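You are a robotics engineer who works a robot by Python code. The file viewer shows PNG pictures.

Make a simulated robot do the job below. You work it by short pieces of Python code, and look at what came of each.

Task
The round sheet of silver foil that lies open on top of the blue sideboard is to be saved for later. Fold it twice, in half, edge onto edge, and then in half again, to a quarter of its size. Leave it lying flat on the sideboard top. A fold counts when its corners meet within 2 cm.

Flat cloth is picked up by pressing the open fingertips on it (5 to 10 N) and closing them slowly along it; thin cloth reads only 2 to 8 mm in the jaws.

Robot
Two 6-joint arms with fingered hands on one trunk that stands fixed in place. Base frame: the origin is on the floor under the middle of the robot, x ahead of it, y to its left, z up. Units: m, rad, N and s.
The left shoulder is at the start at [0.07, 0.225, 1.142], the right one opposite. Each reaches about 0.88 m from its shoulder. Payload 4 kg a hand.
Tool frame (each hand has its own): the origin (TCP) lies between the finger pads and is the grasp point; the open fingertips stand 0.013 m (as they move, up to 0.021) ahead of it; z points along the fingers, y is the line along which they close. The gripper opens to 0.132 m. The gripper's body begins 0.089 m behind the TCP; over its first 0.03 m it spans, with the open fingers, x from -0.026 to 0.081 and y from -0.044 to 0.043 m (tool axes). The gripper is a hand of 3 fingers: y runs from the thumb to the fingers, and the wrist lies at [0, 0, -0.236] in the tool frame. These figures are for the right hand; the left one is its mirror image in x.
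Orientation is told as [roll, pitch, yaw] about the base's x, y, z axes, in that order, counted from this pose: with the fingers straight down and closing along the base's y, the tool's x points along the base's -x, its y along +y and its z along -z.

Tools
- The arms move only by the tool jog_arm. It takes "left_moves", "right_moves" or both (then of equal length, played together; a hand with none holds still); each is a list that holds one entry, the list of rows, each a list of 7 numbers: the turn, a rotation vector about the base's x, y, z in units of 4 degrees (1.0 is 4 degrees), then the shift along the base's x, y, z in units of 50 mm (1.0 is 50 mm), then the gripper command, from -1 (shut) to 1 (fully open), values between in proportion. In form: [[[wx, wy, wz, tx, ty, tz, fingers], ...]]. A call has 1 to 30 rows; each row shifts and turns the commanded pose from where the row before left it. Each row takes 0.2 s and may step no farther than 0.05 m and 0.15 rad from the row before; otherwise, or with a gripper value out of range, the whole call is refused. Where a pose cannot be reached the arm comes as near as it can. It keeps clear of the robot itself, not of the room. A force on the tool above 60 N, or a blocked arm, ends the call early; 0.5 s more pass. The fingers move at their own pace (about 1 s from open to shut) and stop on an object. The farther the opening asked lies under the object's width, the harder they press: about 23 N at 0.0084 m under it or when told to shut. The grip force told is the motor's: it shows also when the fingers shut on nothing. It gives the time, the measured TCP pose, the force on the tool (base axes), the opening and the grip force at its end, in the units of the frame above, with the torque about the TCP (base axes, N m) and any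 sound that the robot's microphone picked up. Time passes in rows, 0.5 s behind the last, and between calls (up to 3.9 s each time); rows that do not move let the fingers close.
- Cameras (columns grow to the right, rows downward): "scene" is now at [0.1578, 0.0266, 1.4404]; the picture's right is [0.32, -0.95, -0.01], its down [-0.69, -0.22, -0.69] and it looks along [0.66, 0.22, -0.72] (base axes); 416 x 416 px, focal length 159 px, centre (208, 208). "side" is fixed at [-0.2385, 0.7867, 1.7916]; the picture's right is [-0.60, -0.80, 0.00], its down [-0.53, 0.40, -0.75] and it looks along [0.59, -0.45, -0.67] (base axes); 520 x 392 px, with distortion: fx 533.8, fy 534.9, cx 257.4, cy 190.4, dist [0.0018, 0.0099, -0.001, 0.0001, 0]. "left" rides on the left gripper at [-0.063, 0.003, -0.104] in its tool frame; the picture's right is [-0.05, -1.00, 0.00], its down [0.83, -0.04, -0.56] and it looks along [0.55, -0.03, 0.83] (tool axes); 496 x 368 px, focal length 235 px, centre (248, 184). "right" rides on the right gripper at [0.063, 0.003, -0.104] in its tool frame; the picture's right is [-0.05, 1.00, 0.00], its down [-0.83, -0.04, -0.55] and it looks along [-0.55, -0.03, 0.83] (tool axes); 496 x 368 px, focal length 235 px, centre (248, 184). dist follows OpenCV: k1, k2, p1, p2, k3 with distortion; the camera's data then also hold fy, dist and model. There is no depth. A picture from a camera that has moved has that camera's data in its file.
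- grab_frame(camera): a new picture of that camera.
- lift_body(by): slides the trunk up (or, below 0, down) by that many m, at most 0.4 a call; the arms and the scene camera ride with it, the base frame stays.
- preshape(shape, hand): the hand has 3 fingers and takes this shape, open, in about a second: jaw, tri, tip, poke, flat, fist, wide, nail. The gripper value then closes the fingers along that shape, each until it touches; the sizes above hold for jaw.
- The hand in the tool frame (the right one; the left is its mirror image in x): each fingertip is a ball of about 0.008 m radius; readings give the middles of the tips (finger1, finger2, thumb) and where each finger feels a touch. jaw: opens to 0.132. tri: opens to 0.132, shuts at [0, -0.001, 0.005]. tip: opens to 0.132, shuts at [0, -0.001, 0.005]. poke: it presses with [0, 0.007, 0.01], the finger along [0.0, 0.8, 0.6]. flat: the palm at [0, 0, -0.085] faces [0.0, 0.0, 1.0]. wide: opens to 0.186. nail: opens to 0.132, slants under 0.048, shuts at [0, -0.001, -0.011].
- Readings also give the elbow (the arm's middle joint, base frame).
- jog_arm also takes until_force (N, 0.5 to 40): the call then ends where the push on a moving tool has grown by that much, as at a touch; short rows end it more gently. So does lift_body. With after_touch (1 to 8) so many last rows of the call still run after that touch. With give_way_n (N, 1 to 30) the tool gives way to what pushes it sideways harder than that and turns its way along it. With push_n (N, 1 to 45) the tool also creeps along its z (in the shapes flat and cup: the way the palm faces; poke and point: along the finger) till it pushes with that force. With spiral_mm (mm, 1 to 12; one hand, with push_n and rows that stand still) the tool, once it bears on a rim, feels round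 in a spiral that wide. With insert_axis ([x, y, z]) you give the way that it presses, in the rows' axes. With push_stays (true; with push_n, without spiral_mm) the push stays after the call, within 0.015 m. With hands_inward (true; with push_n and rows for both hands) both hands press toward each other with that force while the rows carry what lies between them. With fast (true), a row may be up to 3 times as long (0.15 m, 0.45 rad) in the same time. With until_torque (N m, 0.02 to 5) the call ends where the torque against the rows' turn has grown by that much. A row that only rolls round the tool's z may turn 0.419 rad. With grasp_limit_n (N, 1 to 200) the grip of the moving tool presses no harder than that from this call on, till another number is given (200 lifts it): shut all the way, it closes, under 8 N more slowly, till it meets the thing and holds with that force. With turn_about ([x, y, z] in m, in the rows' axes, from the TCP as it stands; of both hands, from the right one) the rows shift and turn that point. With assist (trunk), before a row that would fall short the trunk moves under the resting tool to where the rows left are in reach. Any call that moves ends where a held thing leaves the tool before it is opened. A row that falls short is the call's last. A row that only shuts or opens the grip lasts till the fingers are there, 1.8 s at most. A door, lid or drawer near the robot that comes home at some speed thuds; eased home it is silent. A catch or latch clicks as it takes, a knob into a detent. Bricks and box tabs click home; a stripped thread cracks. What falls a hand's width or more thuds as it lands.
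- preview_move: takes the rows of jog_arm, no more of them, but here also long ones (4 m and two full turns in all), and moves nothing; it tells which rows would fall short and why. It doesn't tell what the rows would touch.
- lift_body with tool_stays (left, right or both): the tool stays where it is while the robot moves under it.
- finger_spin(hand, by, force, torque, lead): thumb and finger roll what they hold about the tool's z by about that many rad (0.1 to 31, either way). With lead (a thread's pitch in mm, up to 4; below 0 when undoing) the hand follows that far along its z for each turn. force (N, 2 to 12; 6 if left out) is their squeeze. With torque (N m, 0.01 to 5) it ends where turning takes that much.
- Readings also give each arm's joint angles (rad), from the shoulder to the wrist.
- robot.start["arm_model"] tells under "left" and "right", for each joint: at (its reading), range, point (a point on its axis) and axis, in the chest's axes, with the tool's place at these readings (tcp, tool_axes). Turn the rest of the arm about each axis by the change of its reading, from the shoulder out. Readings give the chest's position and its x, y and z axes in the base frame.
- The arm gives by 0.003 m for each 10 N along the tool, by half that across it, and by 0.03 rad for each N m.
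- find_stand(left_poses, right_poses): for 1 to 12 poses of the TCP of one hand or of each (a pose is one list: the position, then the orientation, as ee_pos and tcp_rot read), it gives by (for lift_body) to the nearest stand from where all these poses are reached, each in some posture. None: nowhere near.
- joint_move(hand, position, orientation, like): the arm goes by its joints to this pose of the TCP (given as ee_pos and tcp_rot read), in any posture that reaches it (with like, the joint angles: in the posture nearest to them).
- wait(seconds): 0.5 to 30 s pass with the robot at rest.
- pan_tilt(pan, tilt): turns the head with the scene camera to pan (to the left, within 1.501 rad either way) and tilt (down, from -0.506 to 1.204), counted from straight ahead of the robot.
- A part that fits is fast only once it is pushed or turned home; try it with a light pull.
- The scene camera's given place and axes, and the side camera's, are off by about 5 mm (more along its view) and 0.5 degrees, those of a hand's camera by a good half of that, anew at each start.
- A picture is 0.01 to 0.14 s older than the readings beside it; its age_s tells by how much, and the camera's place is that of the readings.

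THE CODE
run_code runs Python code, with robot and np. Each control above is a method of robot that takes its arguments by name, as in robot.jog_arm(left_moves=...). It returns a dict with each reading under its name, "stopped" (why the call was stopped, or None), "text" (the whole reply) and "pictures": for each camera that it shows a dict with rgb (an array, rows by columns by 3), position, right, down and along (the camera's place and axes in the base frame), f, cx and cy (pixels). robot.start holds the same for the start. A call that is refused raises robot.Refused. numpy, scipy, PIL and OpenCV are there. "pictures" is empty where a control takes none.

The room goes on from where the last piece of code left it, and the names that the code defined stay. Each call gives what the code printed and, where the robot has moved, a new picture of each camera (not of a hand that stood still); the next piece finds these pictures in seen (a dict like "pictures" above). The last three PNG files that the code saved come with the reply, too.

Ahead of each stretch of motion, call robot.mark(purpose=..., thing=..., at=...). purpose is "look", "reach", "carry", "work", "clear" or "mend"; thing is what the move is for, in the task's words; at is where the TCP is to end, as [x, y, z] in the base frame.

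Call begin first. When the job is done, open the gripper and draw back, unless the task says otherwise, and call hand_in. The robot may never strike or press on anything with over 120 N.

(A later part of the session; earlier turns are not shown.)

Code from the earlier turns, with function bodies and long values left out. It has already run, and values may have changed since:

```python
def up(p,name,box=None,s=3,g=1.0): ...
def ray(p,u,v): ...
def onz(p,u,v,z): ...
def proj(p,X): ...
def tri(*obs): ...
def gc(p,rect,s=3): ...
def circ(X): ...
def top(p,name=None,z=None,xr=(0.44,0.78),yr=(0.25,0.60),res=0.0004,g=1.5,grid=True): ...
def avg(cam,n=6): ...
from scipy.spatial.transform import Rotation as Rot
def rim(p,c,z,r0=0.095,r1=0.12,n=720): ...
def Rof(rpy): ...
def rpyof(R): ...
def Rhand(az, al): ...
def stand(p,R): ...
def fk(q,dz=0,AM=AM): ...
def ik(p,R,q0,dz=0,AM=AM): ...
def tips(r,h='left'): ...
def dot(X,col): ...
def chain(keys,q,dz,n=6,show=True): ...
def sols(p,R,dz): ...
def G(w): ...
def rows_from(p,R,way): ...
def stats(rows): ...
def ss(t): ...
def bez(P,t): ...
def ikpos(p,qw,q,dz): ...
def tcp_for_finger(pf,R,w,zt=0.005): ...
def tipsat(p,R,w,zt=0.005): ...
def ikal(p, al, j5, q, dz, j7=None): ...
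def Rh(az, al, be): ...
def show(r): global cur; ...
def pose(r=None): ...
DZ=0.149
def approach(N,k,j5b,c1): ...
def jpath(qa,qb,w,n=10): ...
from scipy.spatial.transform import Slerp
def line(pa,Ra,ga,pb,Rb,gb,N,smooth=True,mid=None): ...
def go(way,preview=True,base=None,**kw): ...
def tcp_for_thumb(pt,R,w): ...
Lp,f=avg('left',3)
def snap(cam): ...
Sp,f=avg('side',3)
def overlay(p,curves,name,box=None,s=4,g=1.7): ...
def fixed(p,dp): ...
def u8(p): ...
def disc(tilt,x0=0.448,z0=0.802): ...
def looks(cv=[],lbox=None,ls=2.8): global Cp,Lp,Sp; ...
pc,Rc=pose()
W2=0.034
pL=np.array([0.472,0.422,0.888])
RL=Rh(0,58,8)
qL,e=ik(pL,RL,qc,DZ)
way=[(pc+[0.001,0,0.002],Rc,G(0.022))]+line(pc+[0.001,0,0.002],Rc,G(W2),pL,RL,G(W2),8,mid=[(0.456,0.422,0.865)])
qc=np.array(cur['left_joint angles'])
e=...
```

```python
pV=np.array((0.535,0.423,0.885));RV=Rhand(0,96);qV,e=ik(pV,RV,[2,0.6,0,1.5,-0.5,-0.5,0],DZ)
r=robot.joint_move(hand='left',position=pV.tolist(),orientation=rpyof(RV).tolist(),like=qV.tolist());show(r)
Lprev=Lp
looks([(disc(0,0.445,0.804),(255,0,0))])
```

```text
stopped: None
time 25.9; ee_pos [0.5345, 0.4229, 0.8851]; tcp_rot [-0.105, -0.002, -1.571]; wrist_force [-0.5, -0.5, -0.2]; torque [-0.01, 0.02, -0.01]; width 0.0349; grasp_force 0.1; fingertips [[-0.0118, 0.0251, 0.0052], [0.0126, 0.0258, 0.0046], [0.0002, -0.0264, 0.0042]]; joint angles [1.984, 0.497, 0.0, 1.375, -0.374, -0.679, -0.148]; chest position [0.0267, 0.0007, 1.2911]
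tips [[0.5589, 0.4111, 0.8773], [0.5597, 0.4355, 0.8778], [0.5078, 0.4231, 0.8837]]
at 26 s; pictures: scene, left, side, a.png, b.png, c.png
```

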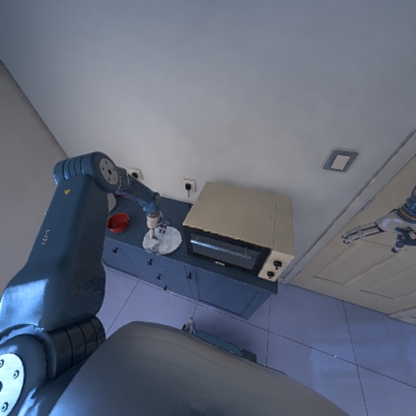

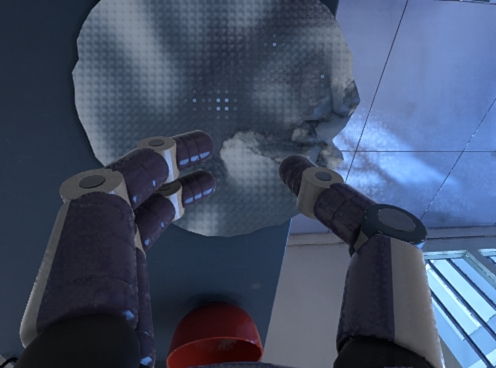

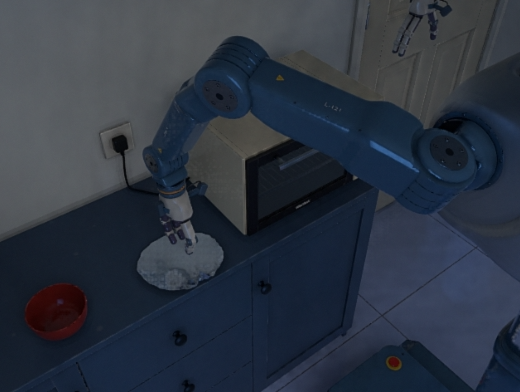

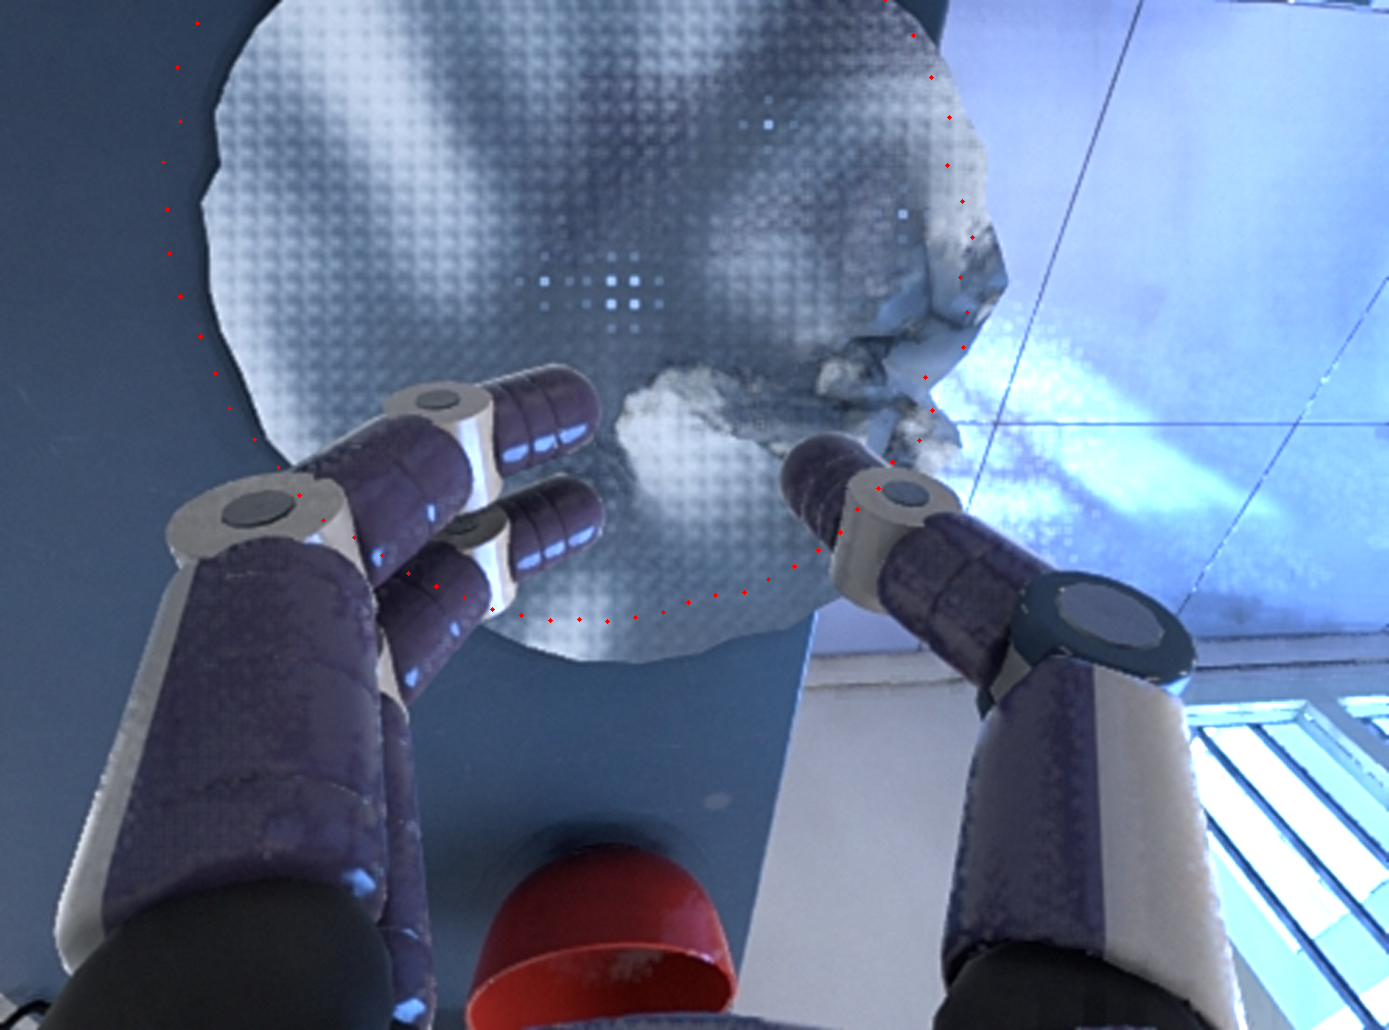

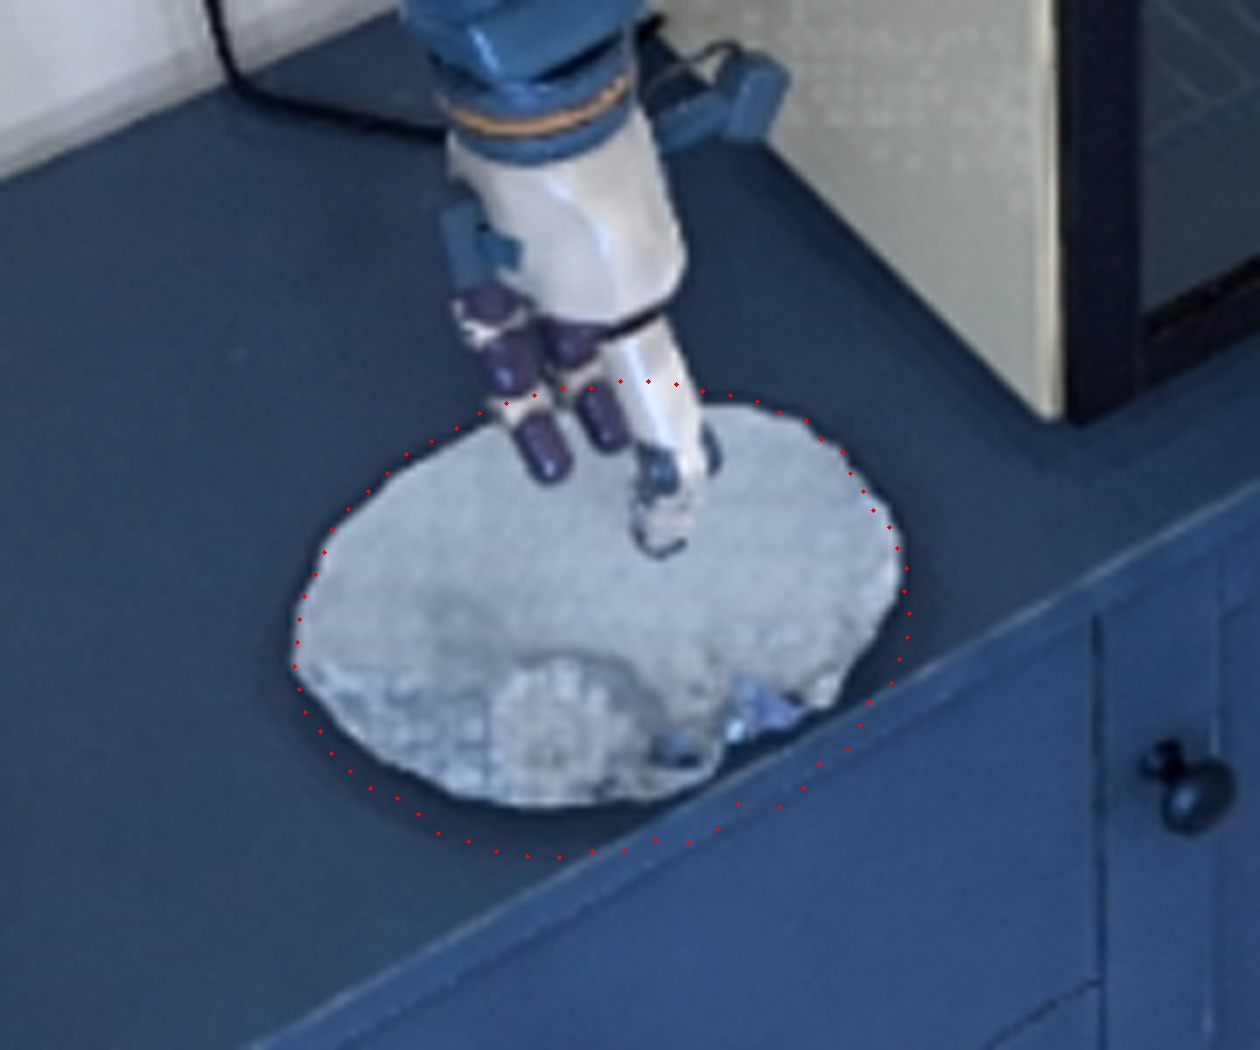

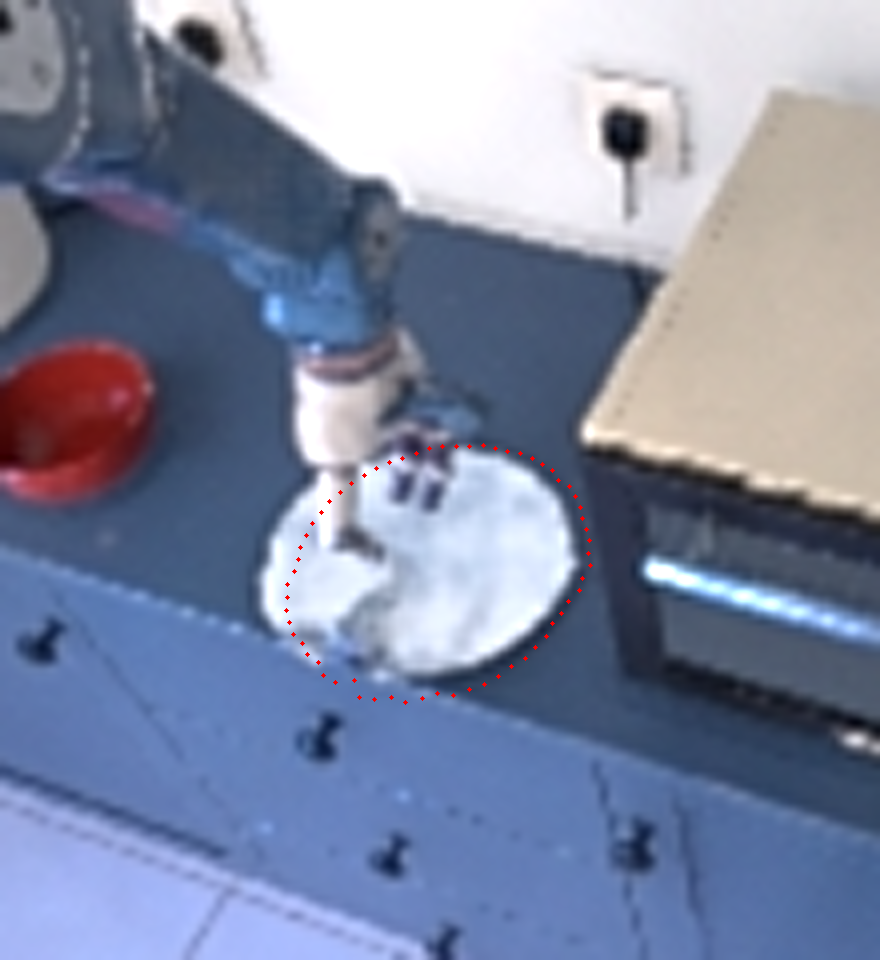

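```python
pc,Rc=pose();W3=0.02
RV=Rhand(0,96)
p1=np.array([0.530,0.423,0.823])
r=go(line(pc,Rc,G(W2),p1,RV,G(W3),6))
pc,Rc=pose()
r=go(line(pc,Rc,G(W3),pc+[0,0,-0.016],RV,G(W3),8,smooth=False),until_force=3)
looks([(disc(0,0.432,0.804),(255,0,0))])
```

```text
stopped: None
time 27.6; ee_pos [0.5303, 0.4242, 0.8227]; tcp_rot [-0.106, -0.002, -1.571]; wrist_force [-0.2, -0.5, 0.8]; torque [0.0, 0.0, -0.01]; width 0.0195; grasp_force 0.0; fingertips [[-0.0125, 0.0179, 0.005], [0.012, 0.0171, 0.0048], [0.0001, -0.0165, 0.0032]]; joint angles [1.799, 0.457, 0.0, 1.258, -0.241, -0.611, -0.237]; chest position [0.0268, 0.0007, 1.2911]
tips [[0.5476, 0.4117, 0.8159], [0.5468, 0.4362, 0.8161], [0.5136, 0.4243, 0.8213]]
  > left joints allow a turn about the tool's z of: [2.618, -3.142]
stopped: stopped in row 6 (left hand): the force on the tool changed by as much as was asked; the commanded pose now lies on the row's line, as far along as the tool got
time 29.3; ee_pos [0.5315, 0.4233, 0.8163]; tcp_rot [-0.106, -0.002, -1.571]; wrist_force [-0.1, 0.2, 0.3]; torque [0.0, 0.0, 0.01]; width 0.0199; grasp_force 0.1; fingertips [[-0.0119, 0.0189, 0.0041], [0.012, 0.0171, 0.0048], [-0.0006, -0.0185, 0.0043]]; joint angles [1.778, 0.452, 0.0, 1.241, -0.223, -0.607, -0.25]; chest position [0.0267, 0.0006, 1.2911]
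tips [[0.5499, 0.4114, 0.8102], [0.548, 0.4353, 0.8097], [0.5126, 0.4227, 0.814]]
  > left joints allow a turn about the tool's z of: [2.618, -3.316]
  > stopped in row 6 (left hand): the force on the tool changed by as much as was asked; the commanded pose now lies on the row's line, as far along as the tool got
at 30 s; pictures: scene, left, side, a.png, b.png, c.png
```

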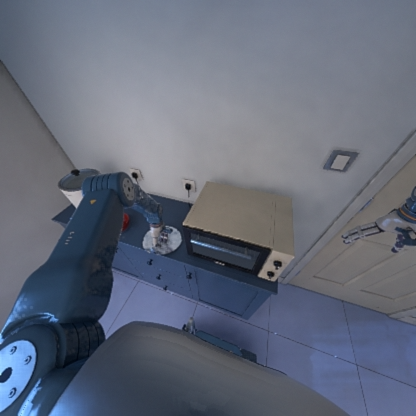

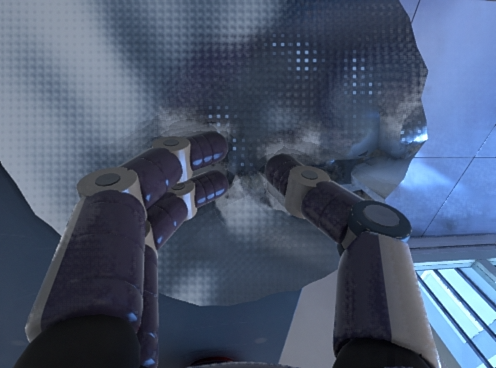

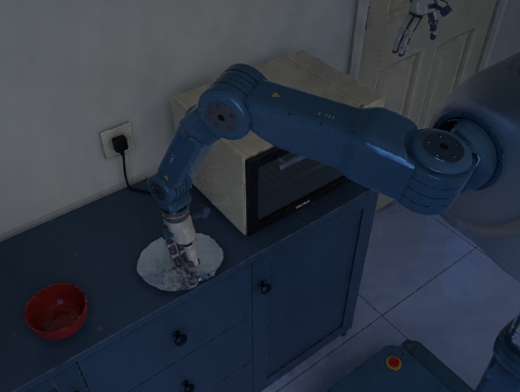

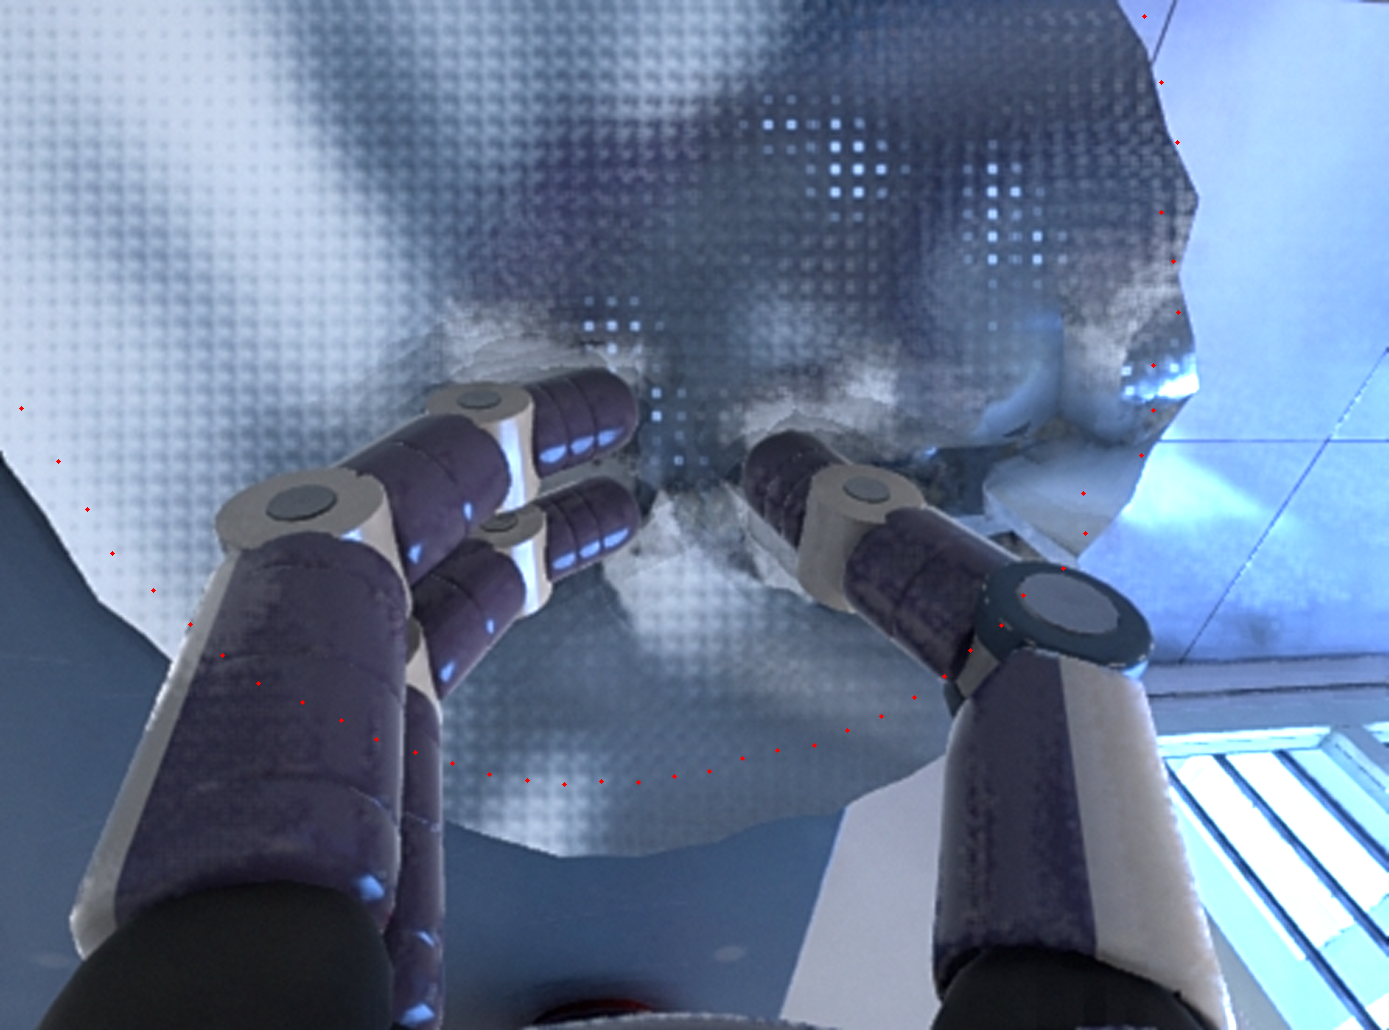

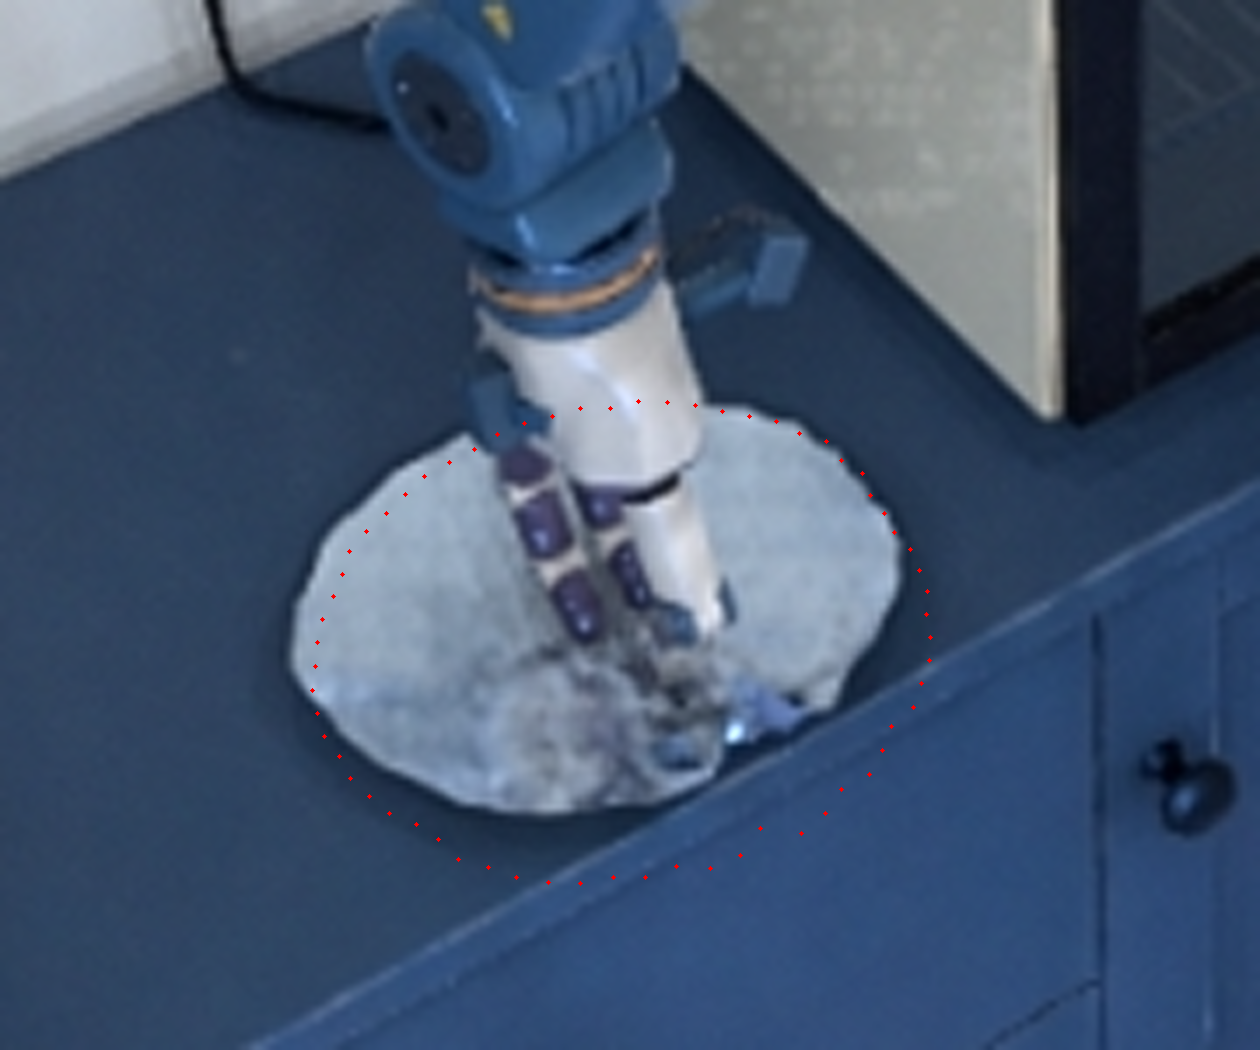

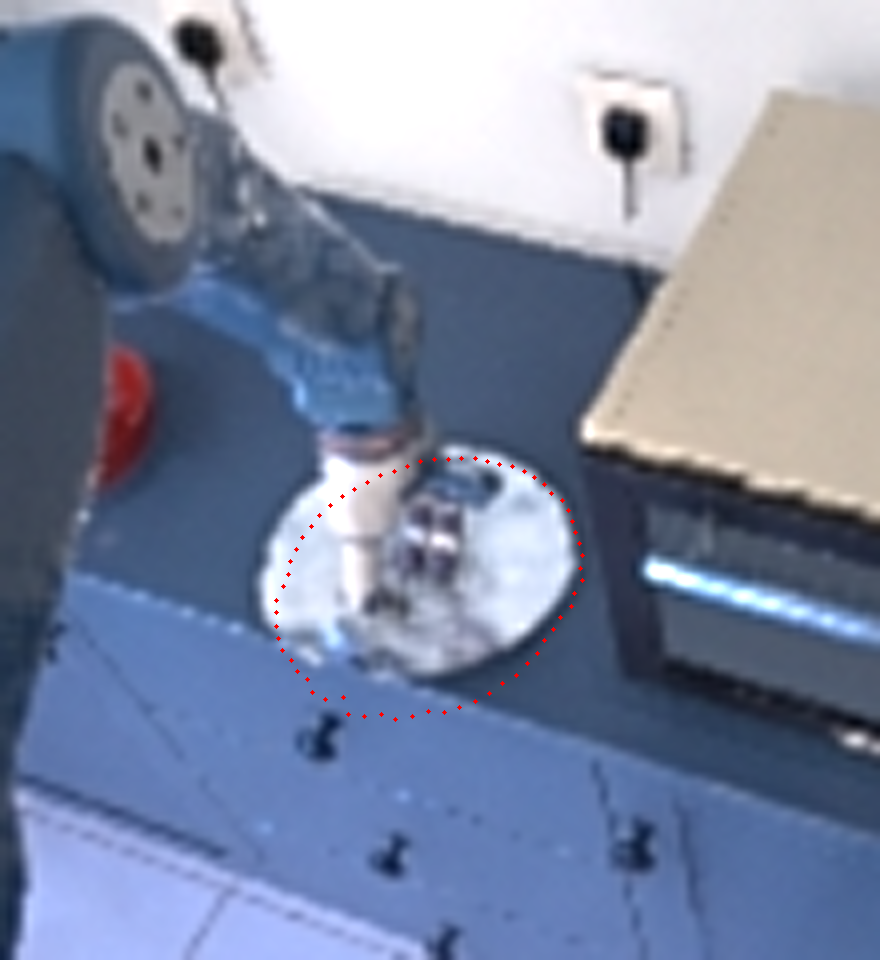

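```python
pc,Rc=pose()
def hw(w): return 0.0085+0.49*w   # half distance of the tips' middles
def two(pf,pt,az=0):
    # pose from the places of the fingers' and the thumb's tips
    pf=np.array(pf,float);pt=np.array(pt,float);y=pf-pt;d=np.linalg.norm(y);y/=d
    z=np.array([0,0,-1.]);z=z-y*(z@y);z/=np.linalg.norm(z);R=np.c_[np.cross(y,z),y,z]
    return (pf+pt)/2-0.005*z,R,G((d/2-0.0085)/0.49)
way=[two((0.549,0.423,0.8068),(0.5126,0.423,0.811))]
for i in range(1,15):
    t=ss(i/14)*0.6+0.4*i/14
    way.append(two((0.549+0.054*t,0.423,0.8068),(0.5126-0.027*t,0.423,0.811)))
robot.mark(purpose='mend',thing='silver foil: stroke the bent tab flat',at=way[-1][0].tolist())
r=go(way)
looks([(disc(0,0.486,0.804),(255,0,0))])
```

```text
stopped: None
time 33.2; ee_pos [0.544, 0.423, 0.8148]; tcp_rot [-0.032, 0.0, -1.572]; wrist_force [-0.3, -0.7, 4.1]; torque [-0.02, -0.25, 0.02]; width 0.1049; grasp_force 0.1; fingertips [[-0.0116, 0.0589, 0.0053], [0.0121, 0.0624, 0.0056], [0.0001, -0.0606, 0.0045]]; joint angles [1.787, 0.457, 0.0, 1.262, -0.206, -0.524, -0.269]; chest position [0.0262, 0.0003, 1.2911]
tips [[0.6027, 0.4113, 0.8076], [0.6062, 0.435, 0.8072], [0.4833, 0.4232, 0.8122]]
  > left joints allow a turn about the tool's z of: [2.618, -3.316]
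at 34 s; pictures: scene, left, side, a.png, b.png, c.png
```

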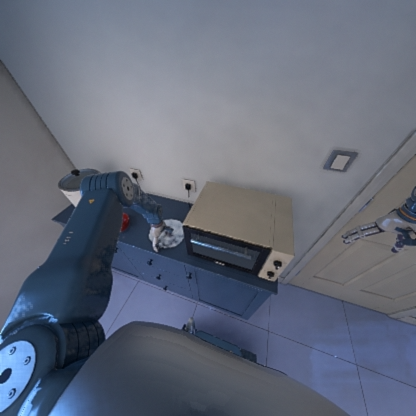

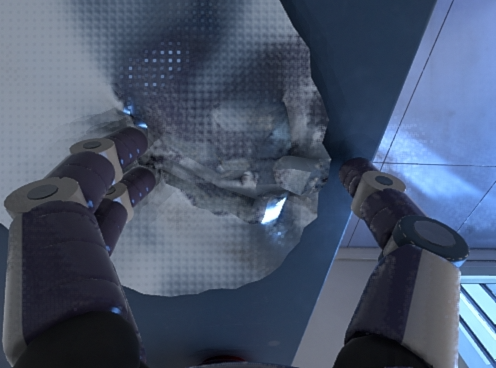

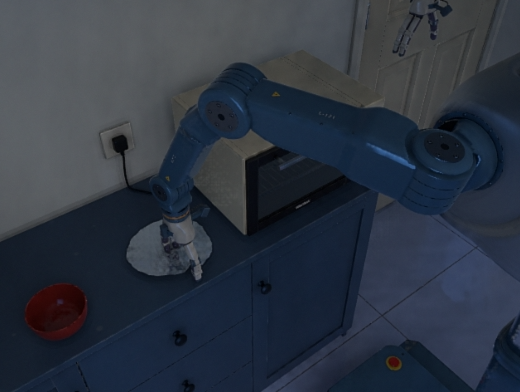

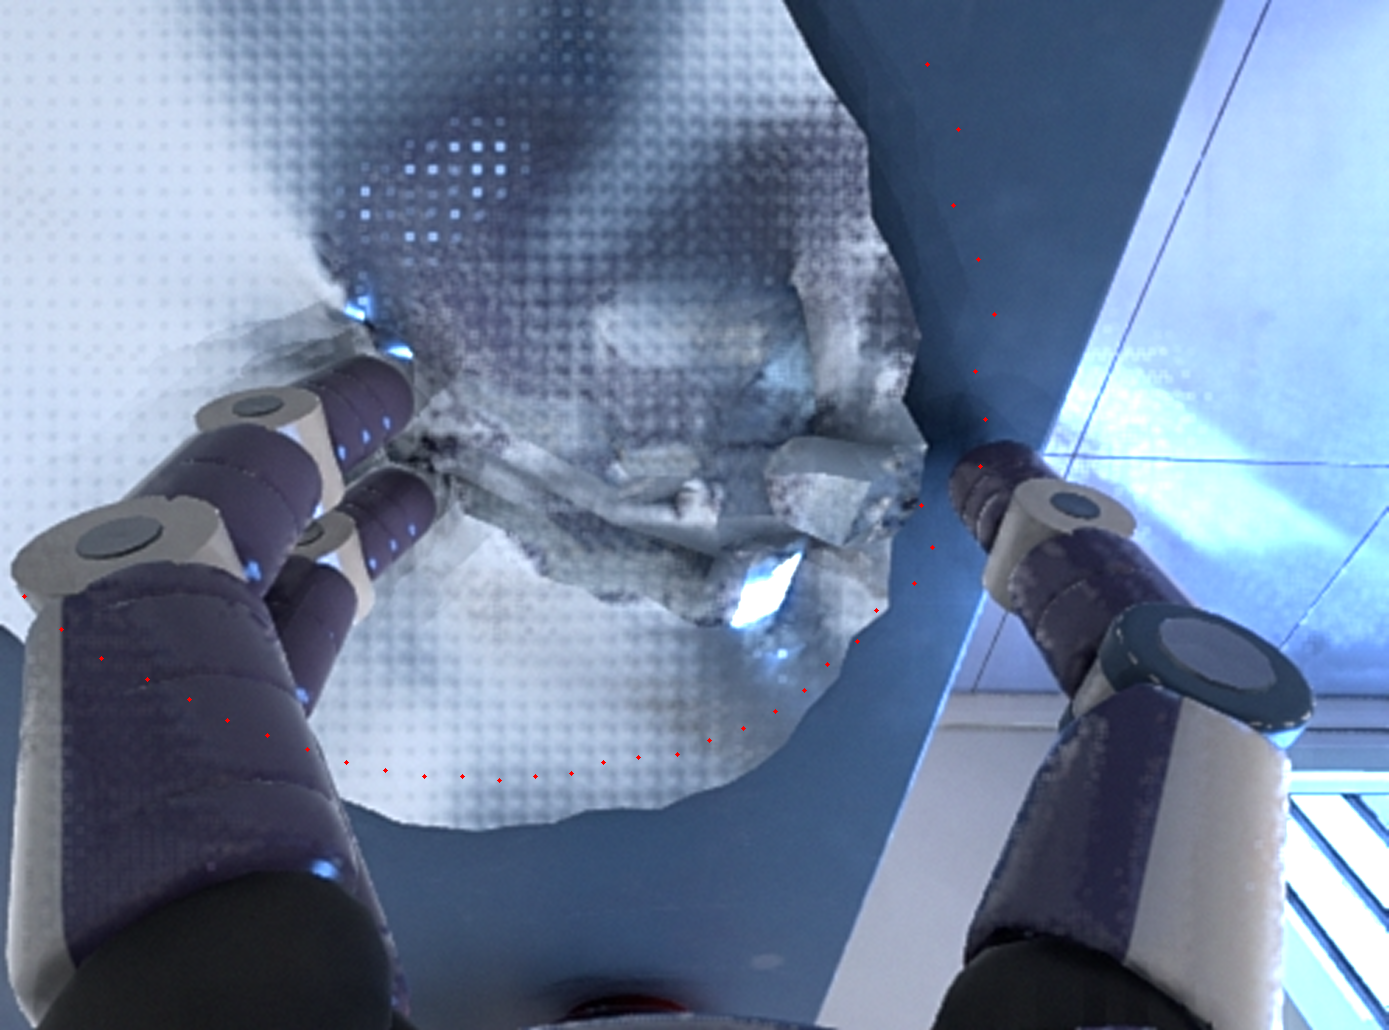

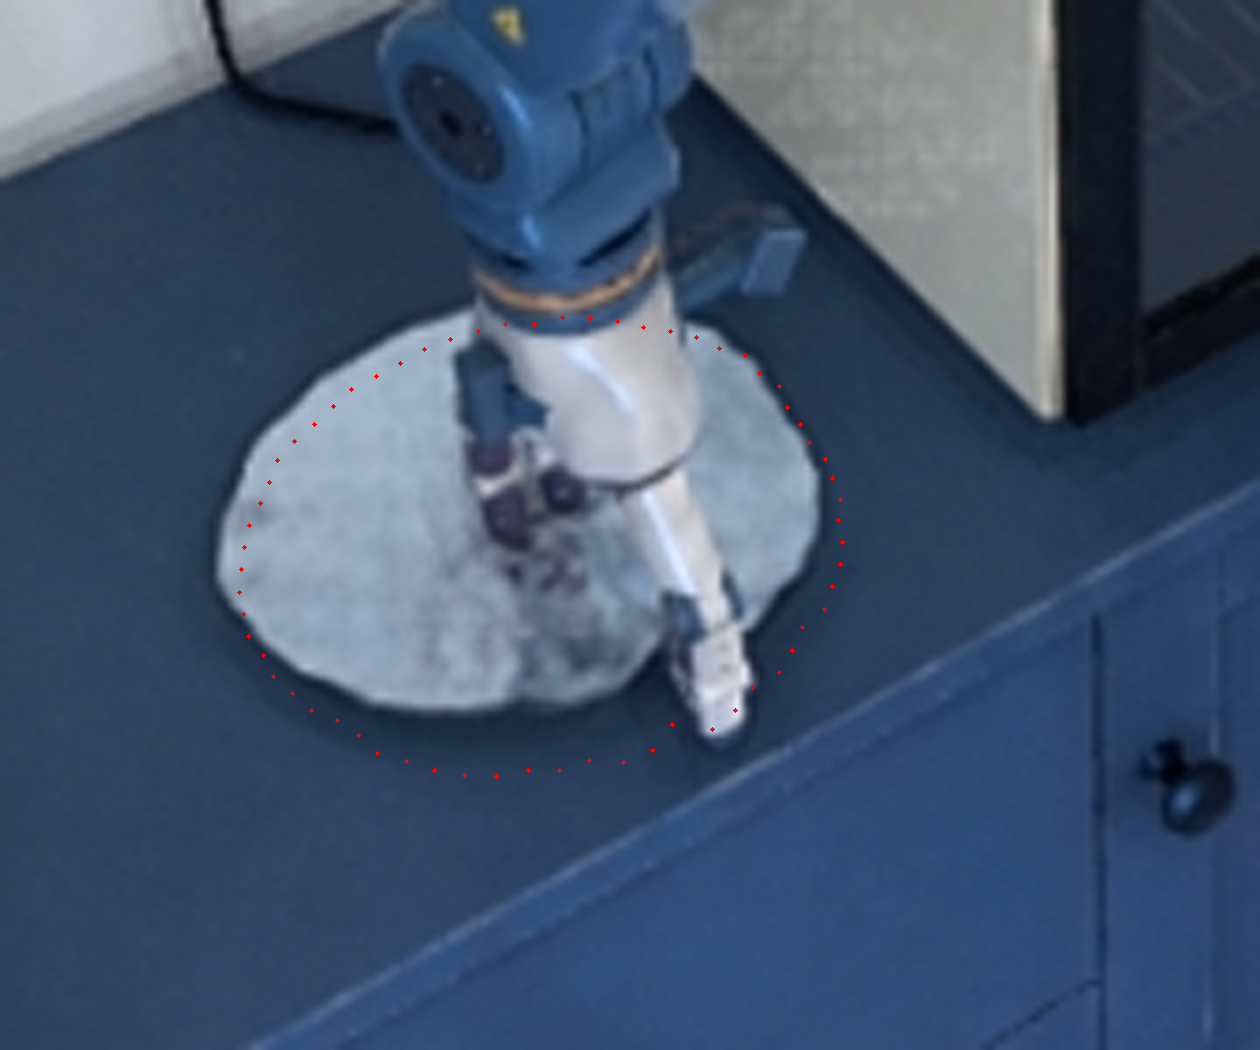

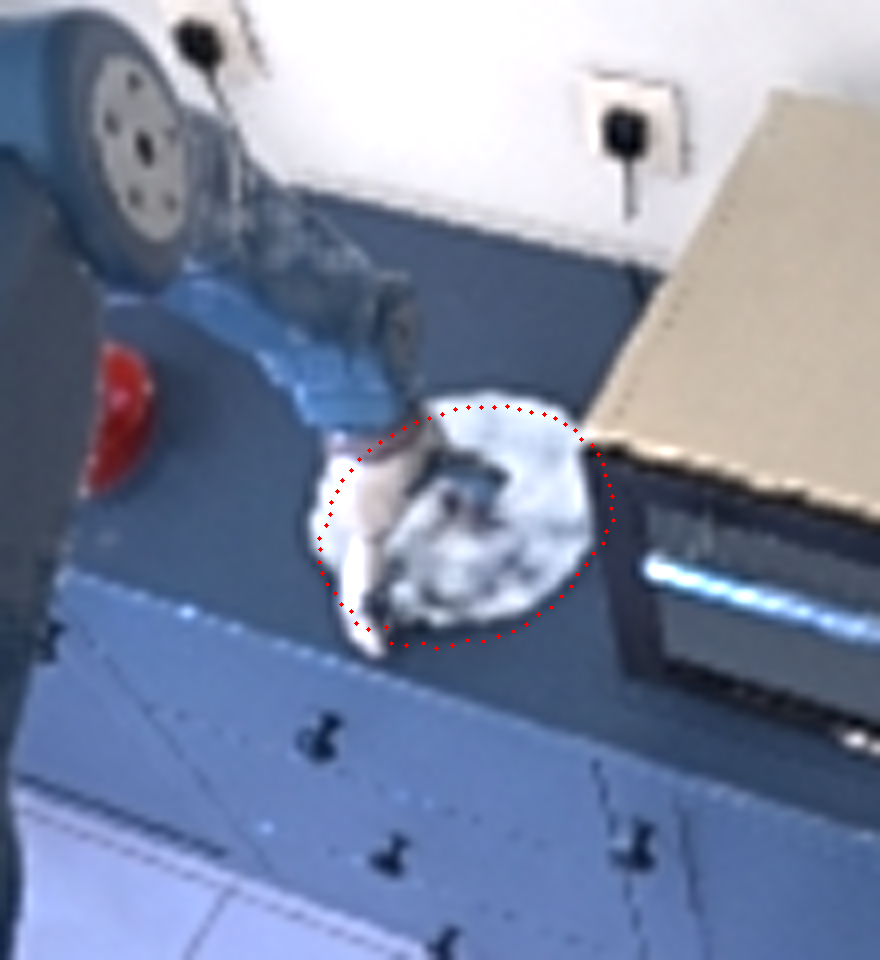

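```python
Lq,f=avg('left',8);Lq1=Lq
up(Lq,'a.png',box=(190,70,370,260),s=7,g=2.0)
top(Lq,'b.png',z=0.806,xr=(0.46,0.66),yr=(0.32,0.56),res=0.00025,g=2.0)
```

```text
at 34 s; pictures: a.png, b.png
```

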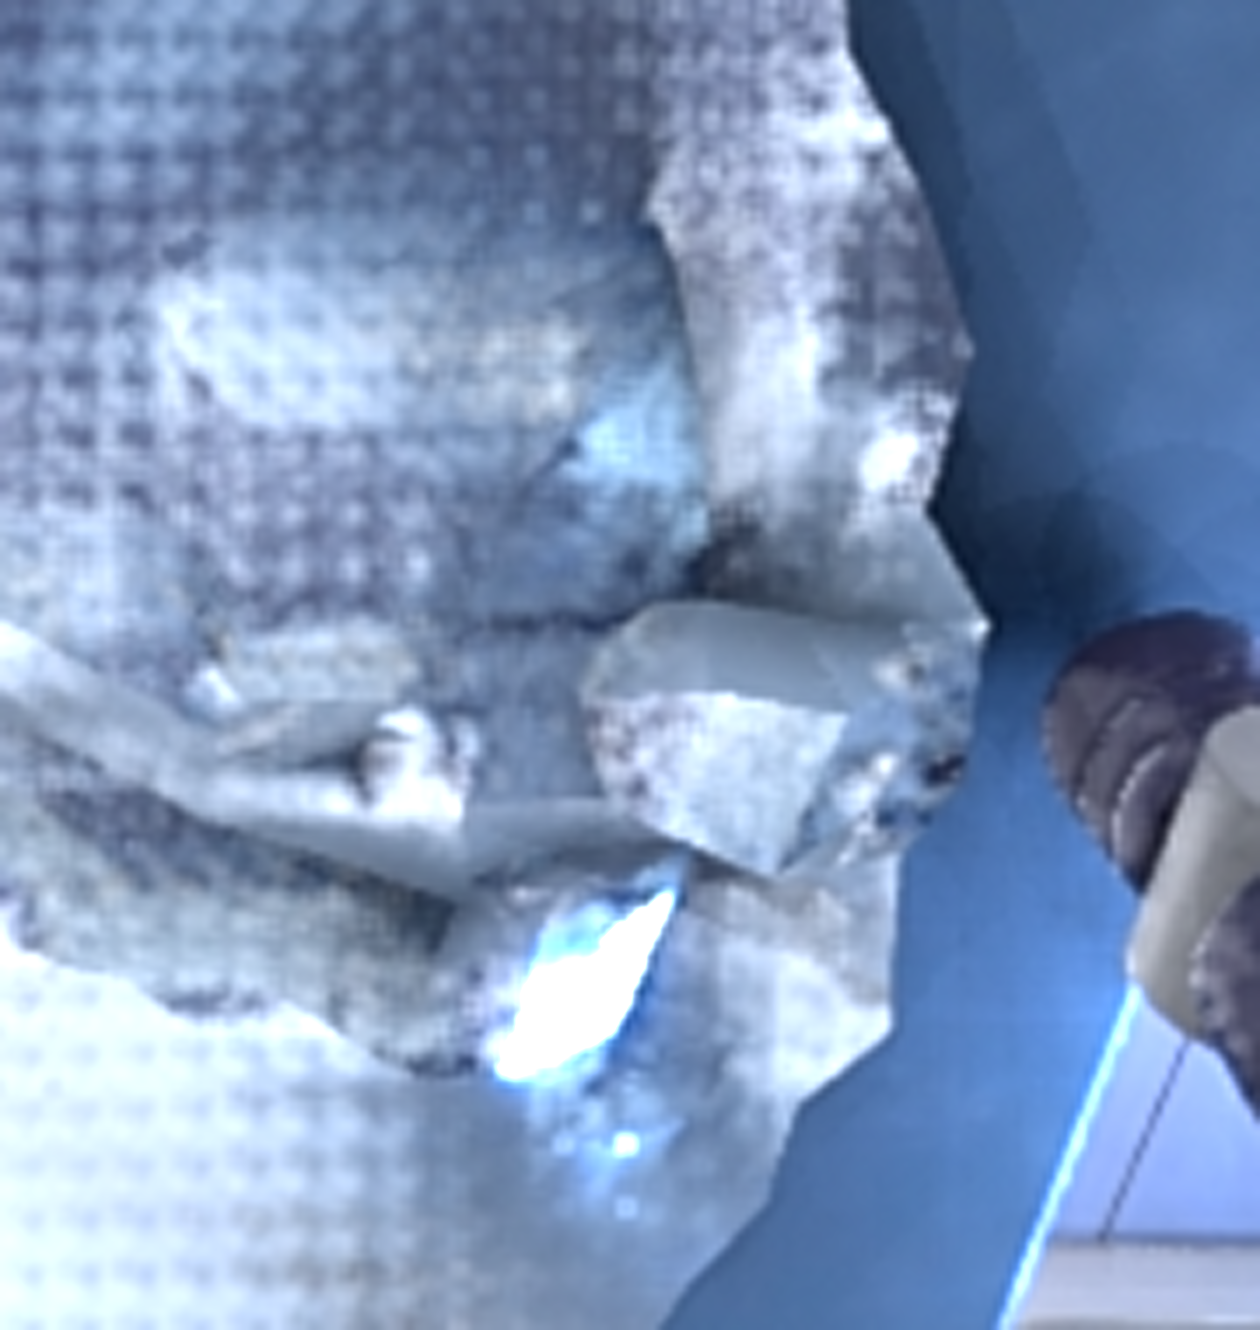

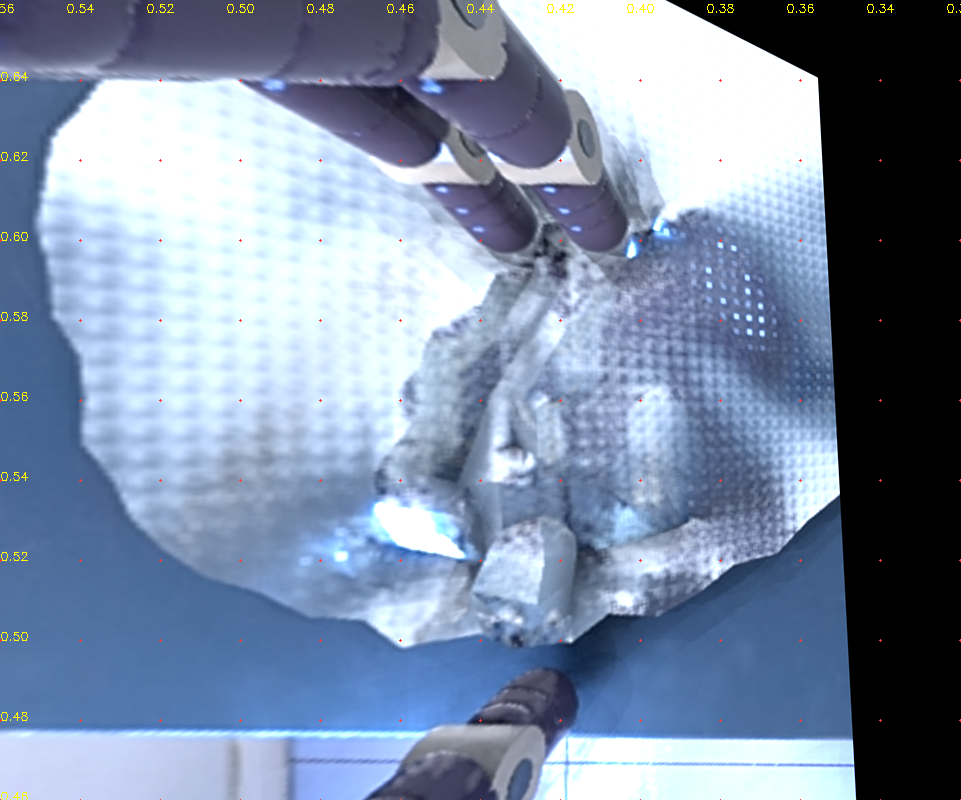

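```python
def arc(pa,Ra,ga,pb,Rb,gb,N,h,t0=0.12,t1=0.92,g0=None,g1=None):
    # up, over and down in one curve; the turn and the opening happen on the way
    sl=Slerp([0,1],Rot.from_matrix([Ra,Rb]));way=[];pa=np.array(pa);pb=np.array(pb)
    g0=t0 if g0 is None else g0;g1=t1 if g1 is None else g1
    for i in range(1,N+1):
        s=i/N;t=0.6*s+0.4*ss(s)
        p=bez([pa,[pa[0],pa[1],h],[pb[0],pb[1],h],pb],t)
        u=np.clip((s-t0)/(t1-t0),0,1);u=0.5*u+0.5*ss(u);v=np.clip((s-g0)/(g1-g0),0,1)
        way.append((p,sl(u).as_matrix(),ga+(gb-ga)*v))
    return way
pc,Rc=pose();RY=Rhand(90,90);W4=0.048
p1=np.array([0.528,0.422,0.832])
robot.mark(purpose='mend',thing='silver foil: draw the pleat at its rim open',at=[0.528,0.422,0.812])
way=arc(pc,Rc,G(0.103),p1,RY,G(W4),18,0.875);print(stats(rows_from(pc,Rc,way)))
r=go(way)
looks([(disc(0,0.486,0.804),(255,0,0))])
```

```text
n 18 max turn 0.136 max step 0.0071
stopped: None
time 37.7; ee_pos [0.5254, 0.4224, 0.832]; tcp_rot [-0.011, 0.008, 0.0]; wrist_force [-0.3, 0.2, 0.2]; torque [0.0, -0.02, 0.0]; width 0.0487; grasp_force 0.0; fingertips [[-0.0119, 0.0321, 0.0055], [0.0114, 0.0321, 0.0042], [0.0, -0.0329, 0.0033]]; joint angles [1.881, 0.515, 0.0, 1.407, -0.319, -0.452, 1.363]; chest position [0.0268, 0.0007, 1.2911]
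tips [[0.5373, 0.4544, 0.8261], [0.514, 0.4545, 0.8275], [0.5254, 0.3895, 0.8291]]
  > left joints allow a turn about the tool's z of: [4.189, -1.571]
at 38 s; pictures: scene, left, side, a.png, b.png, c.png
```

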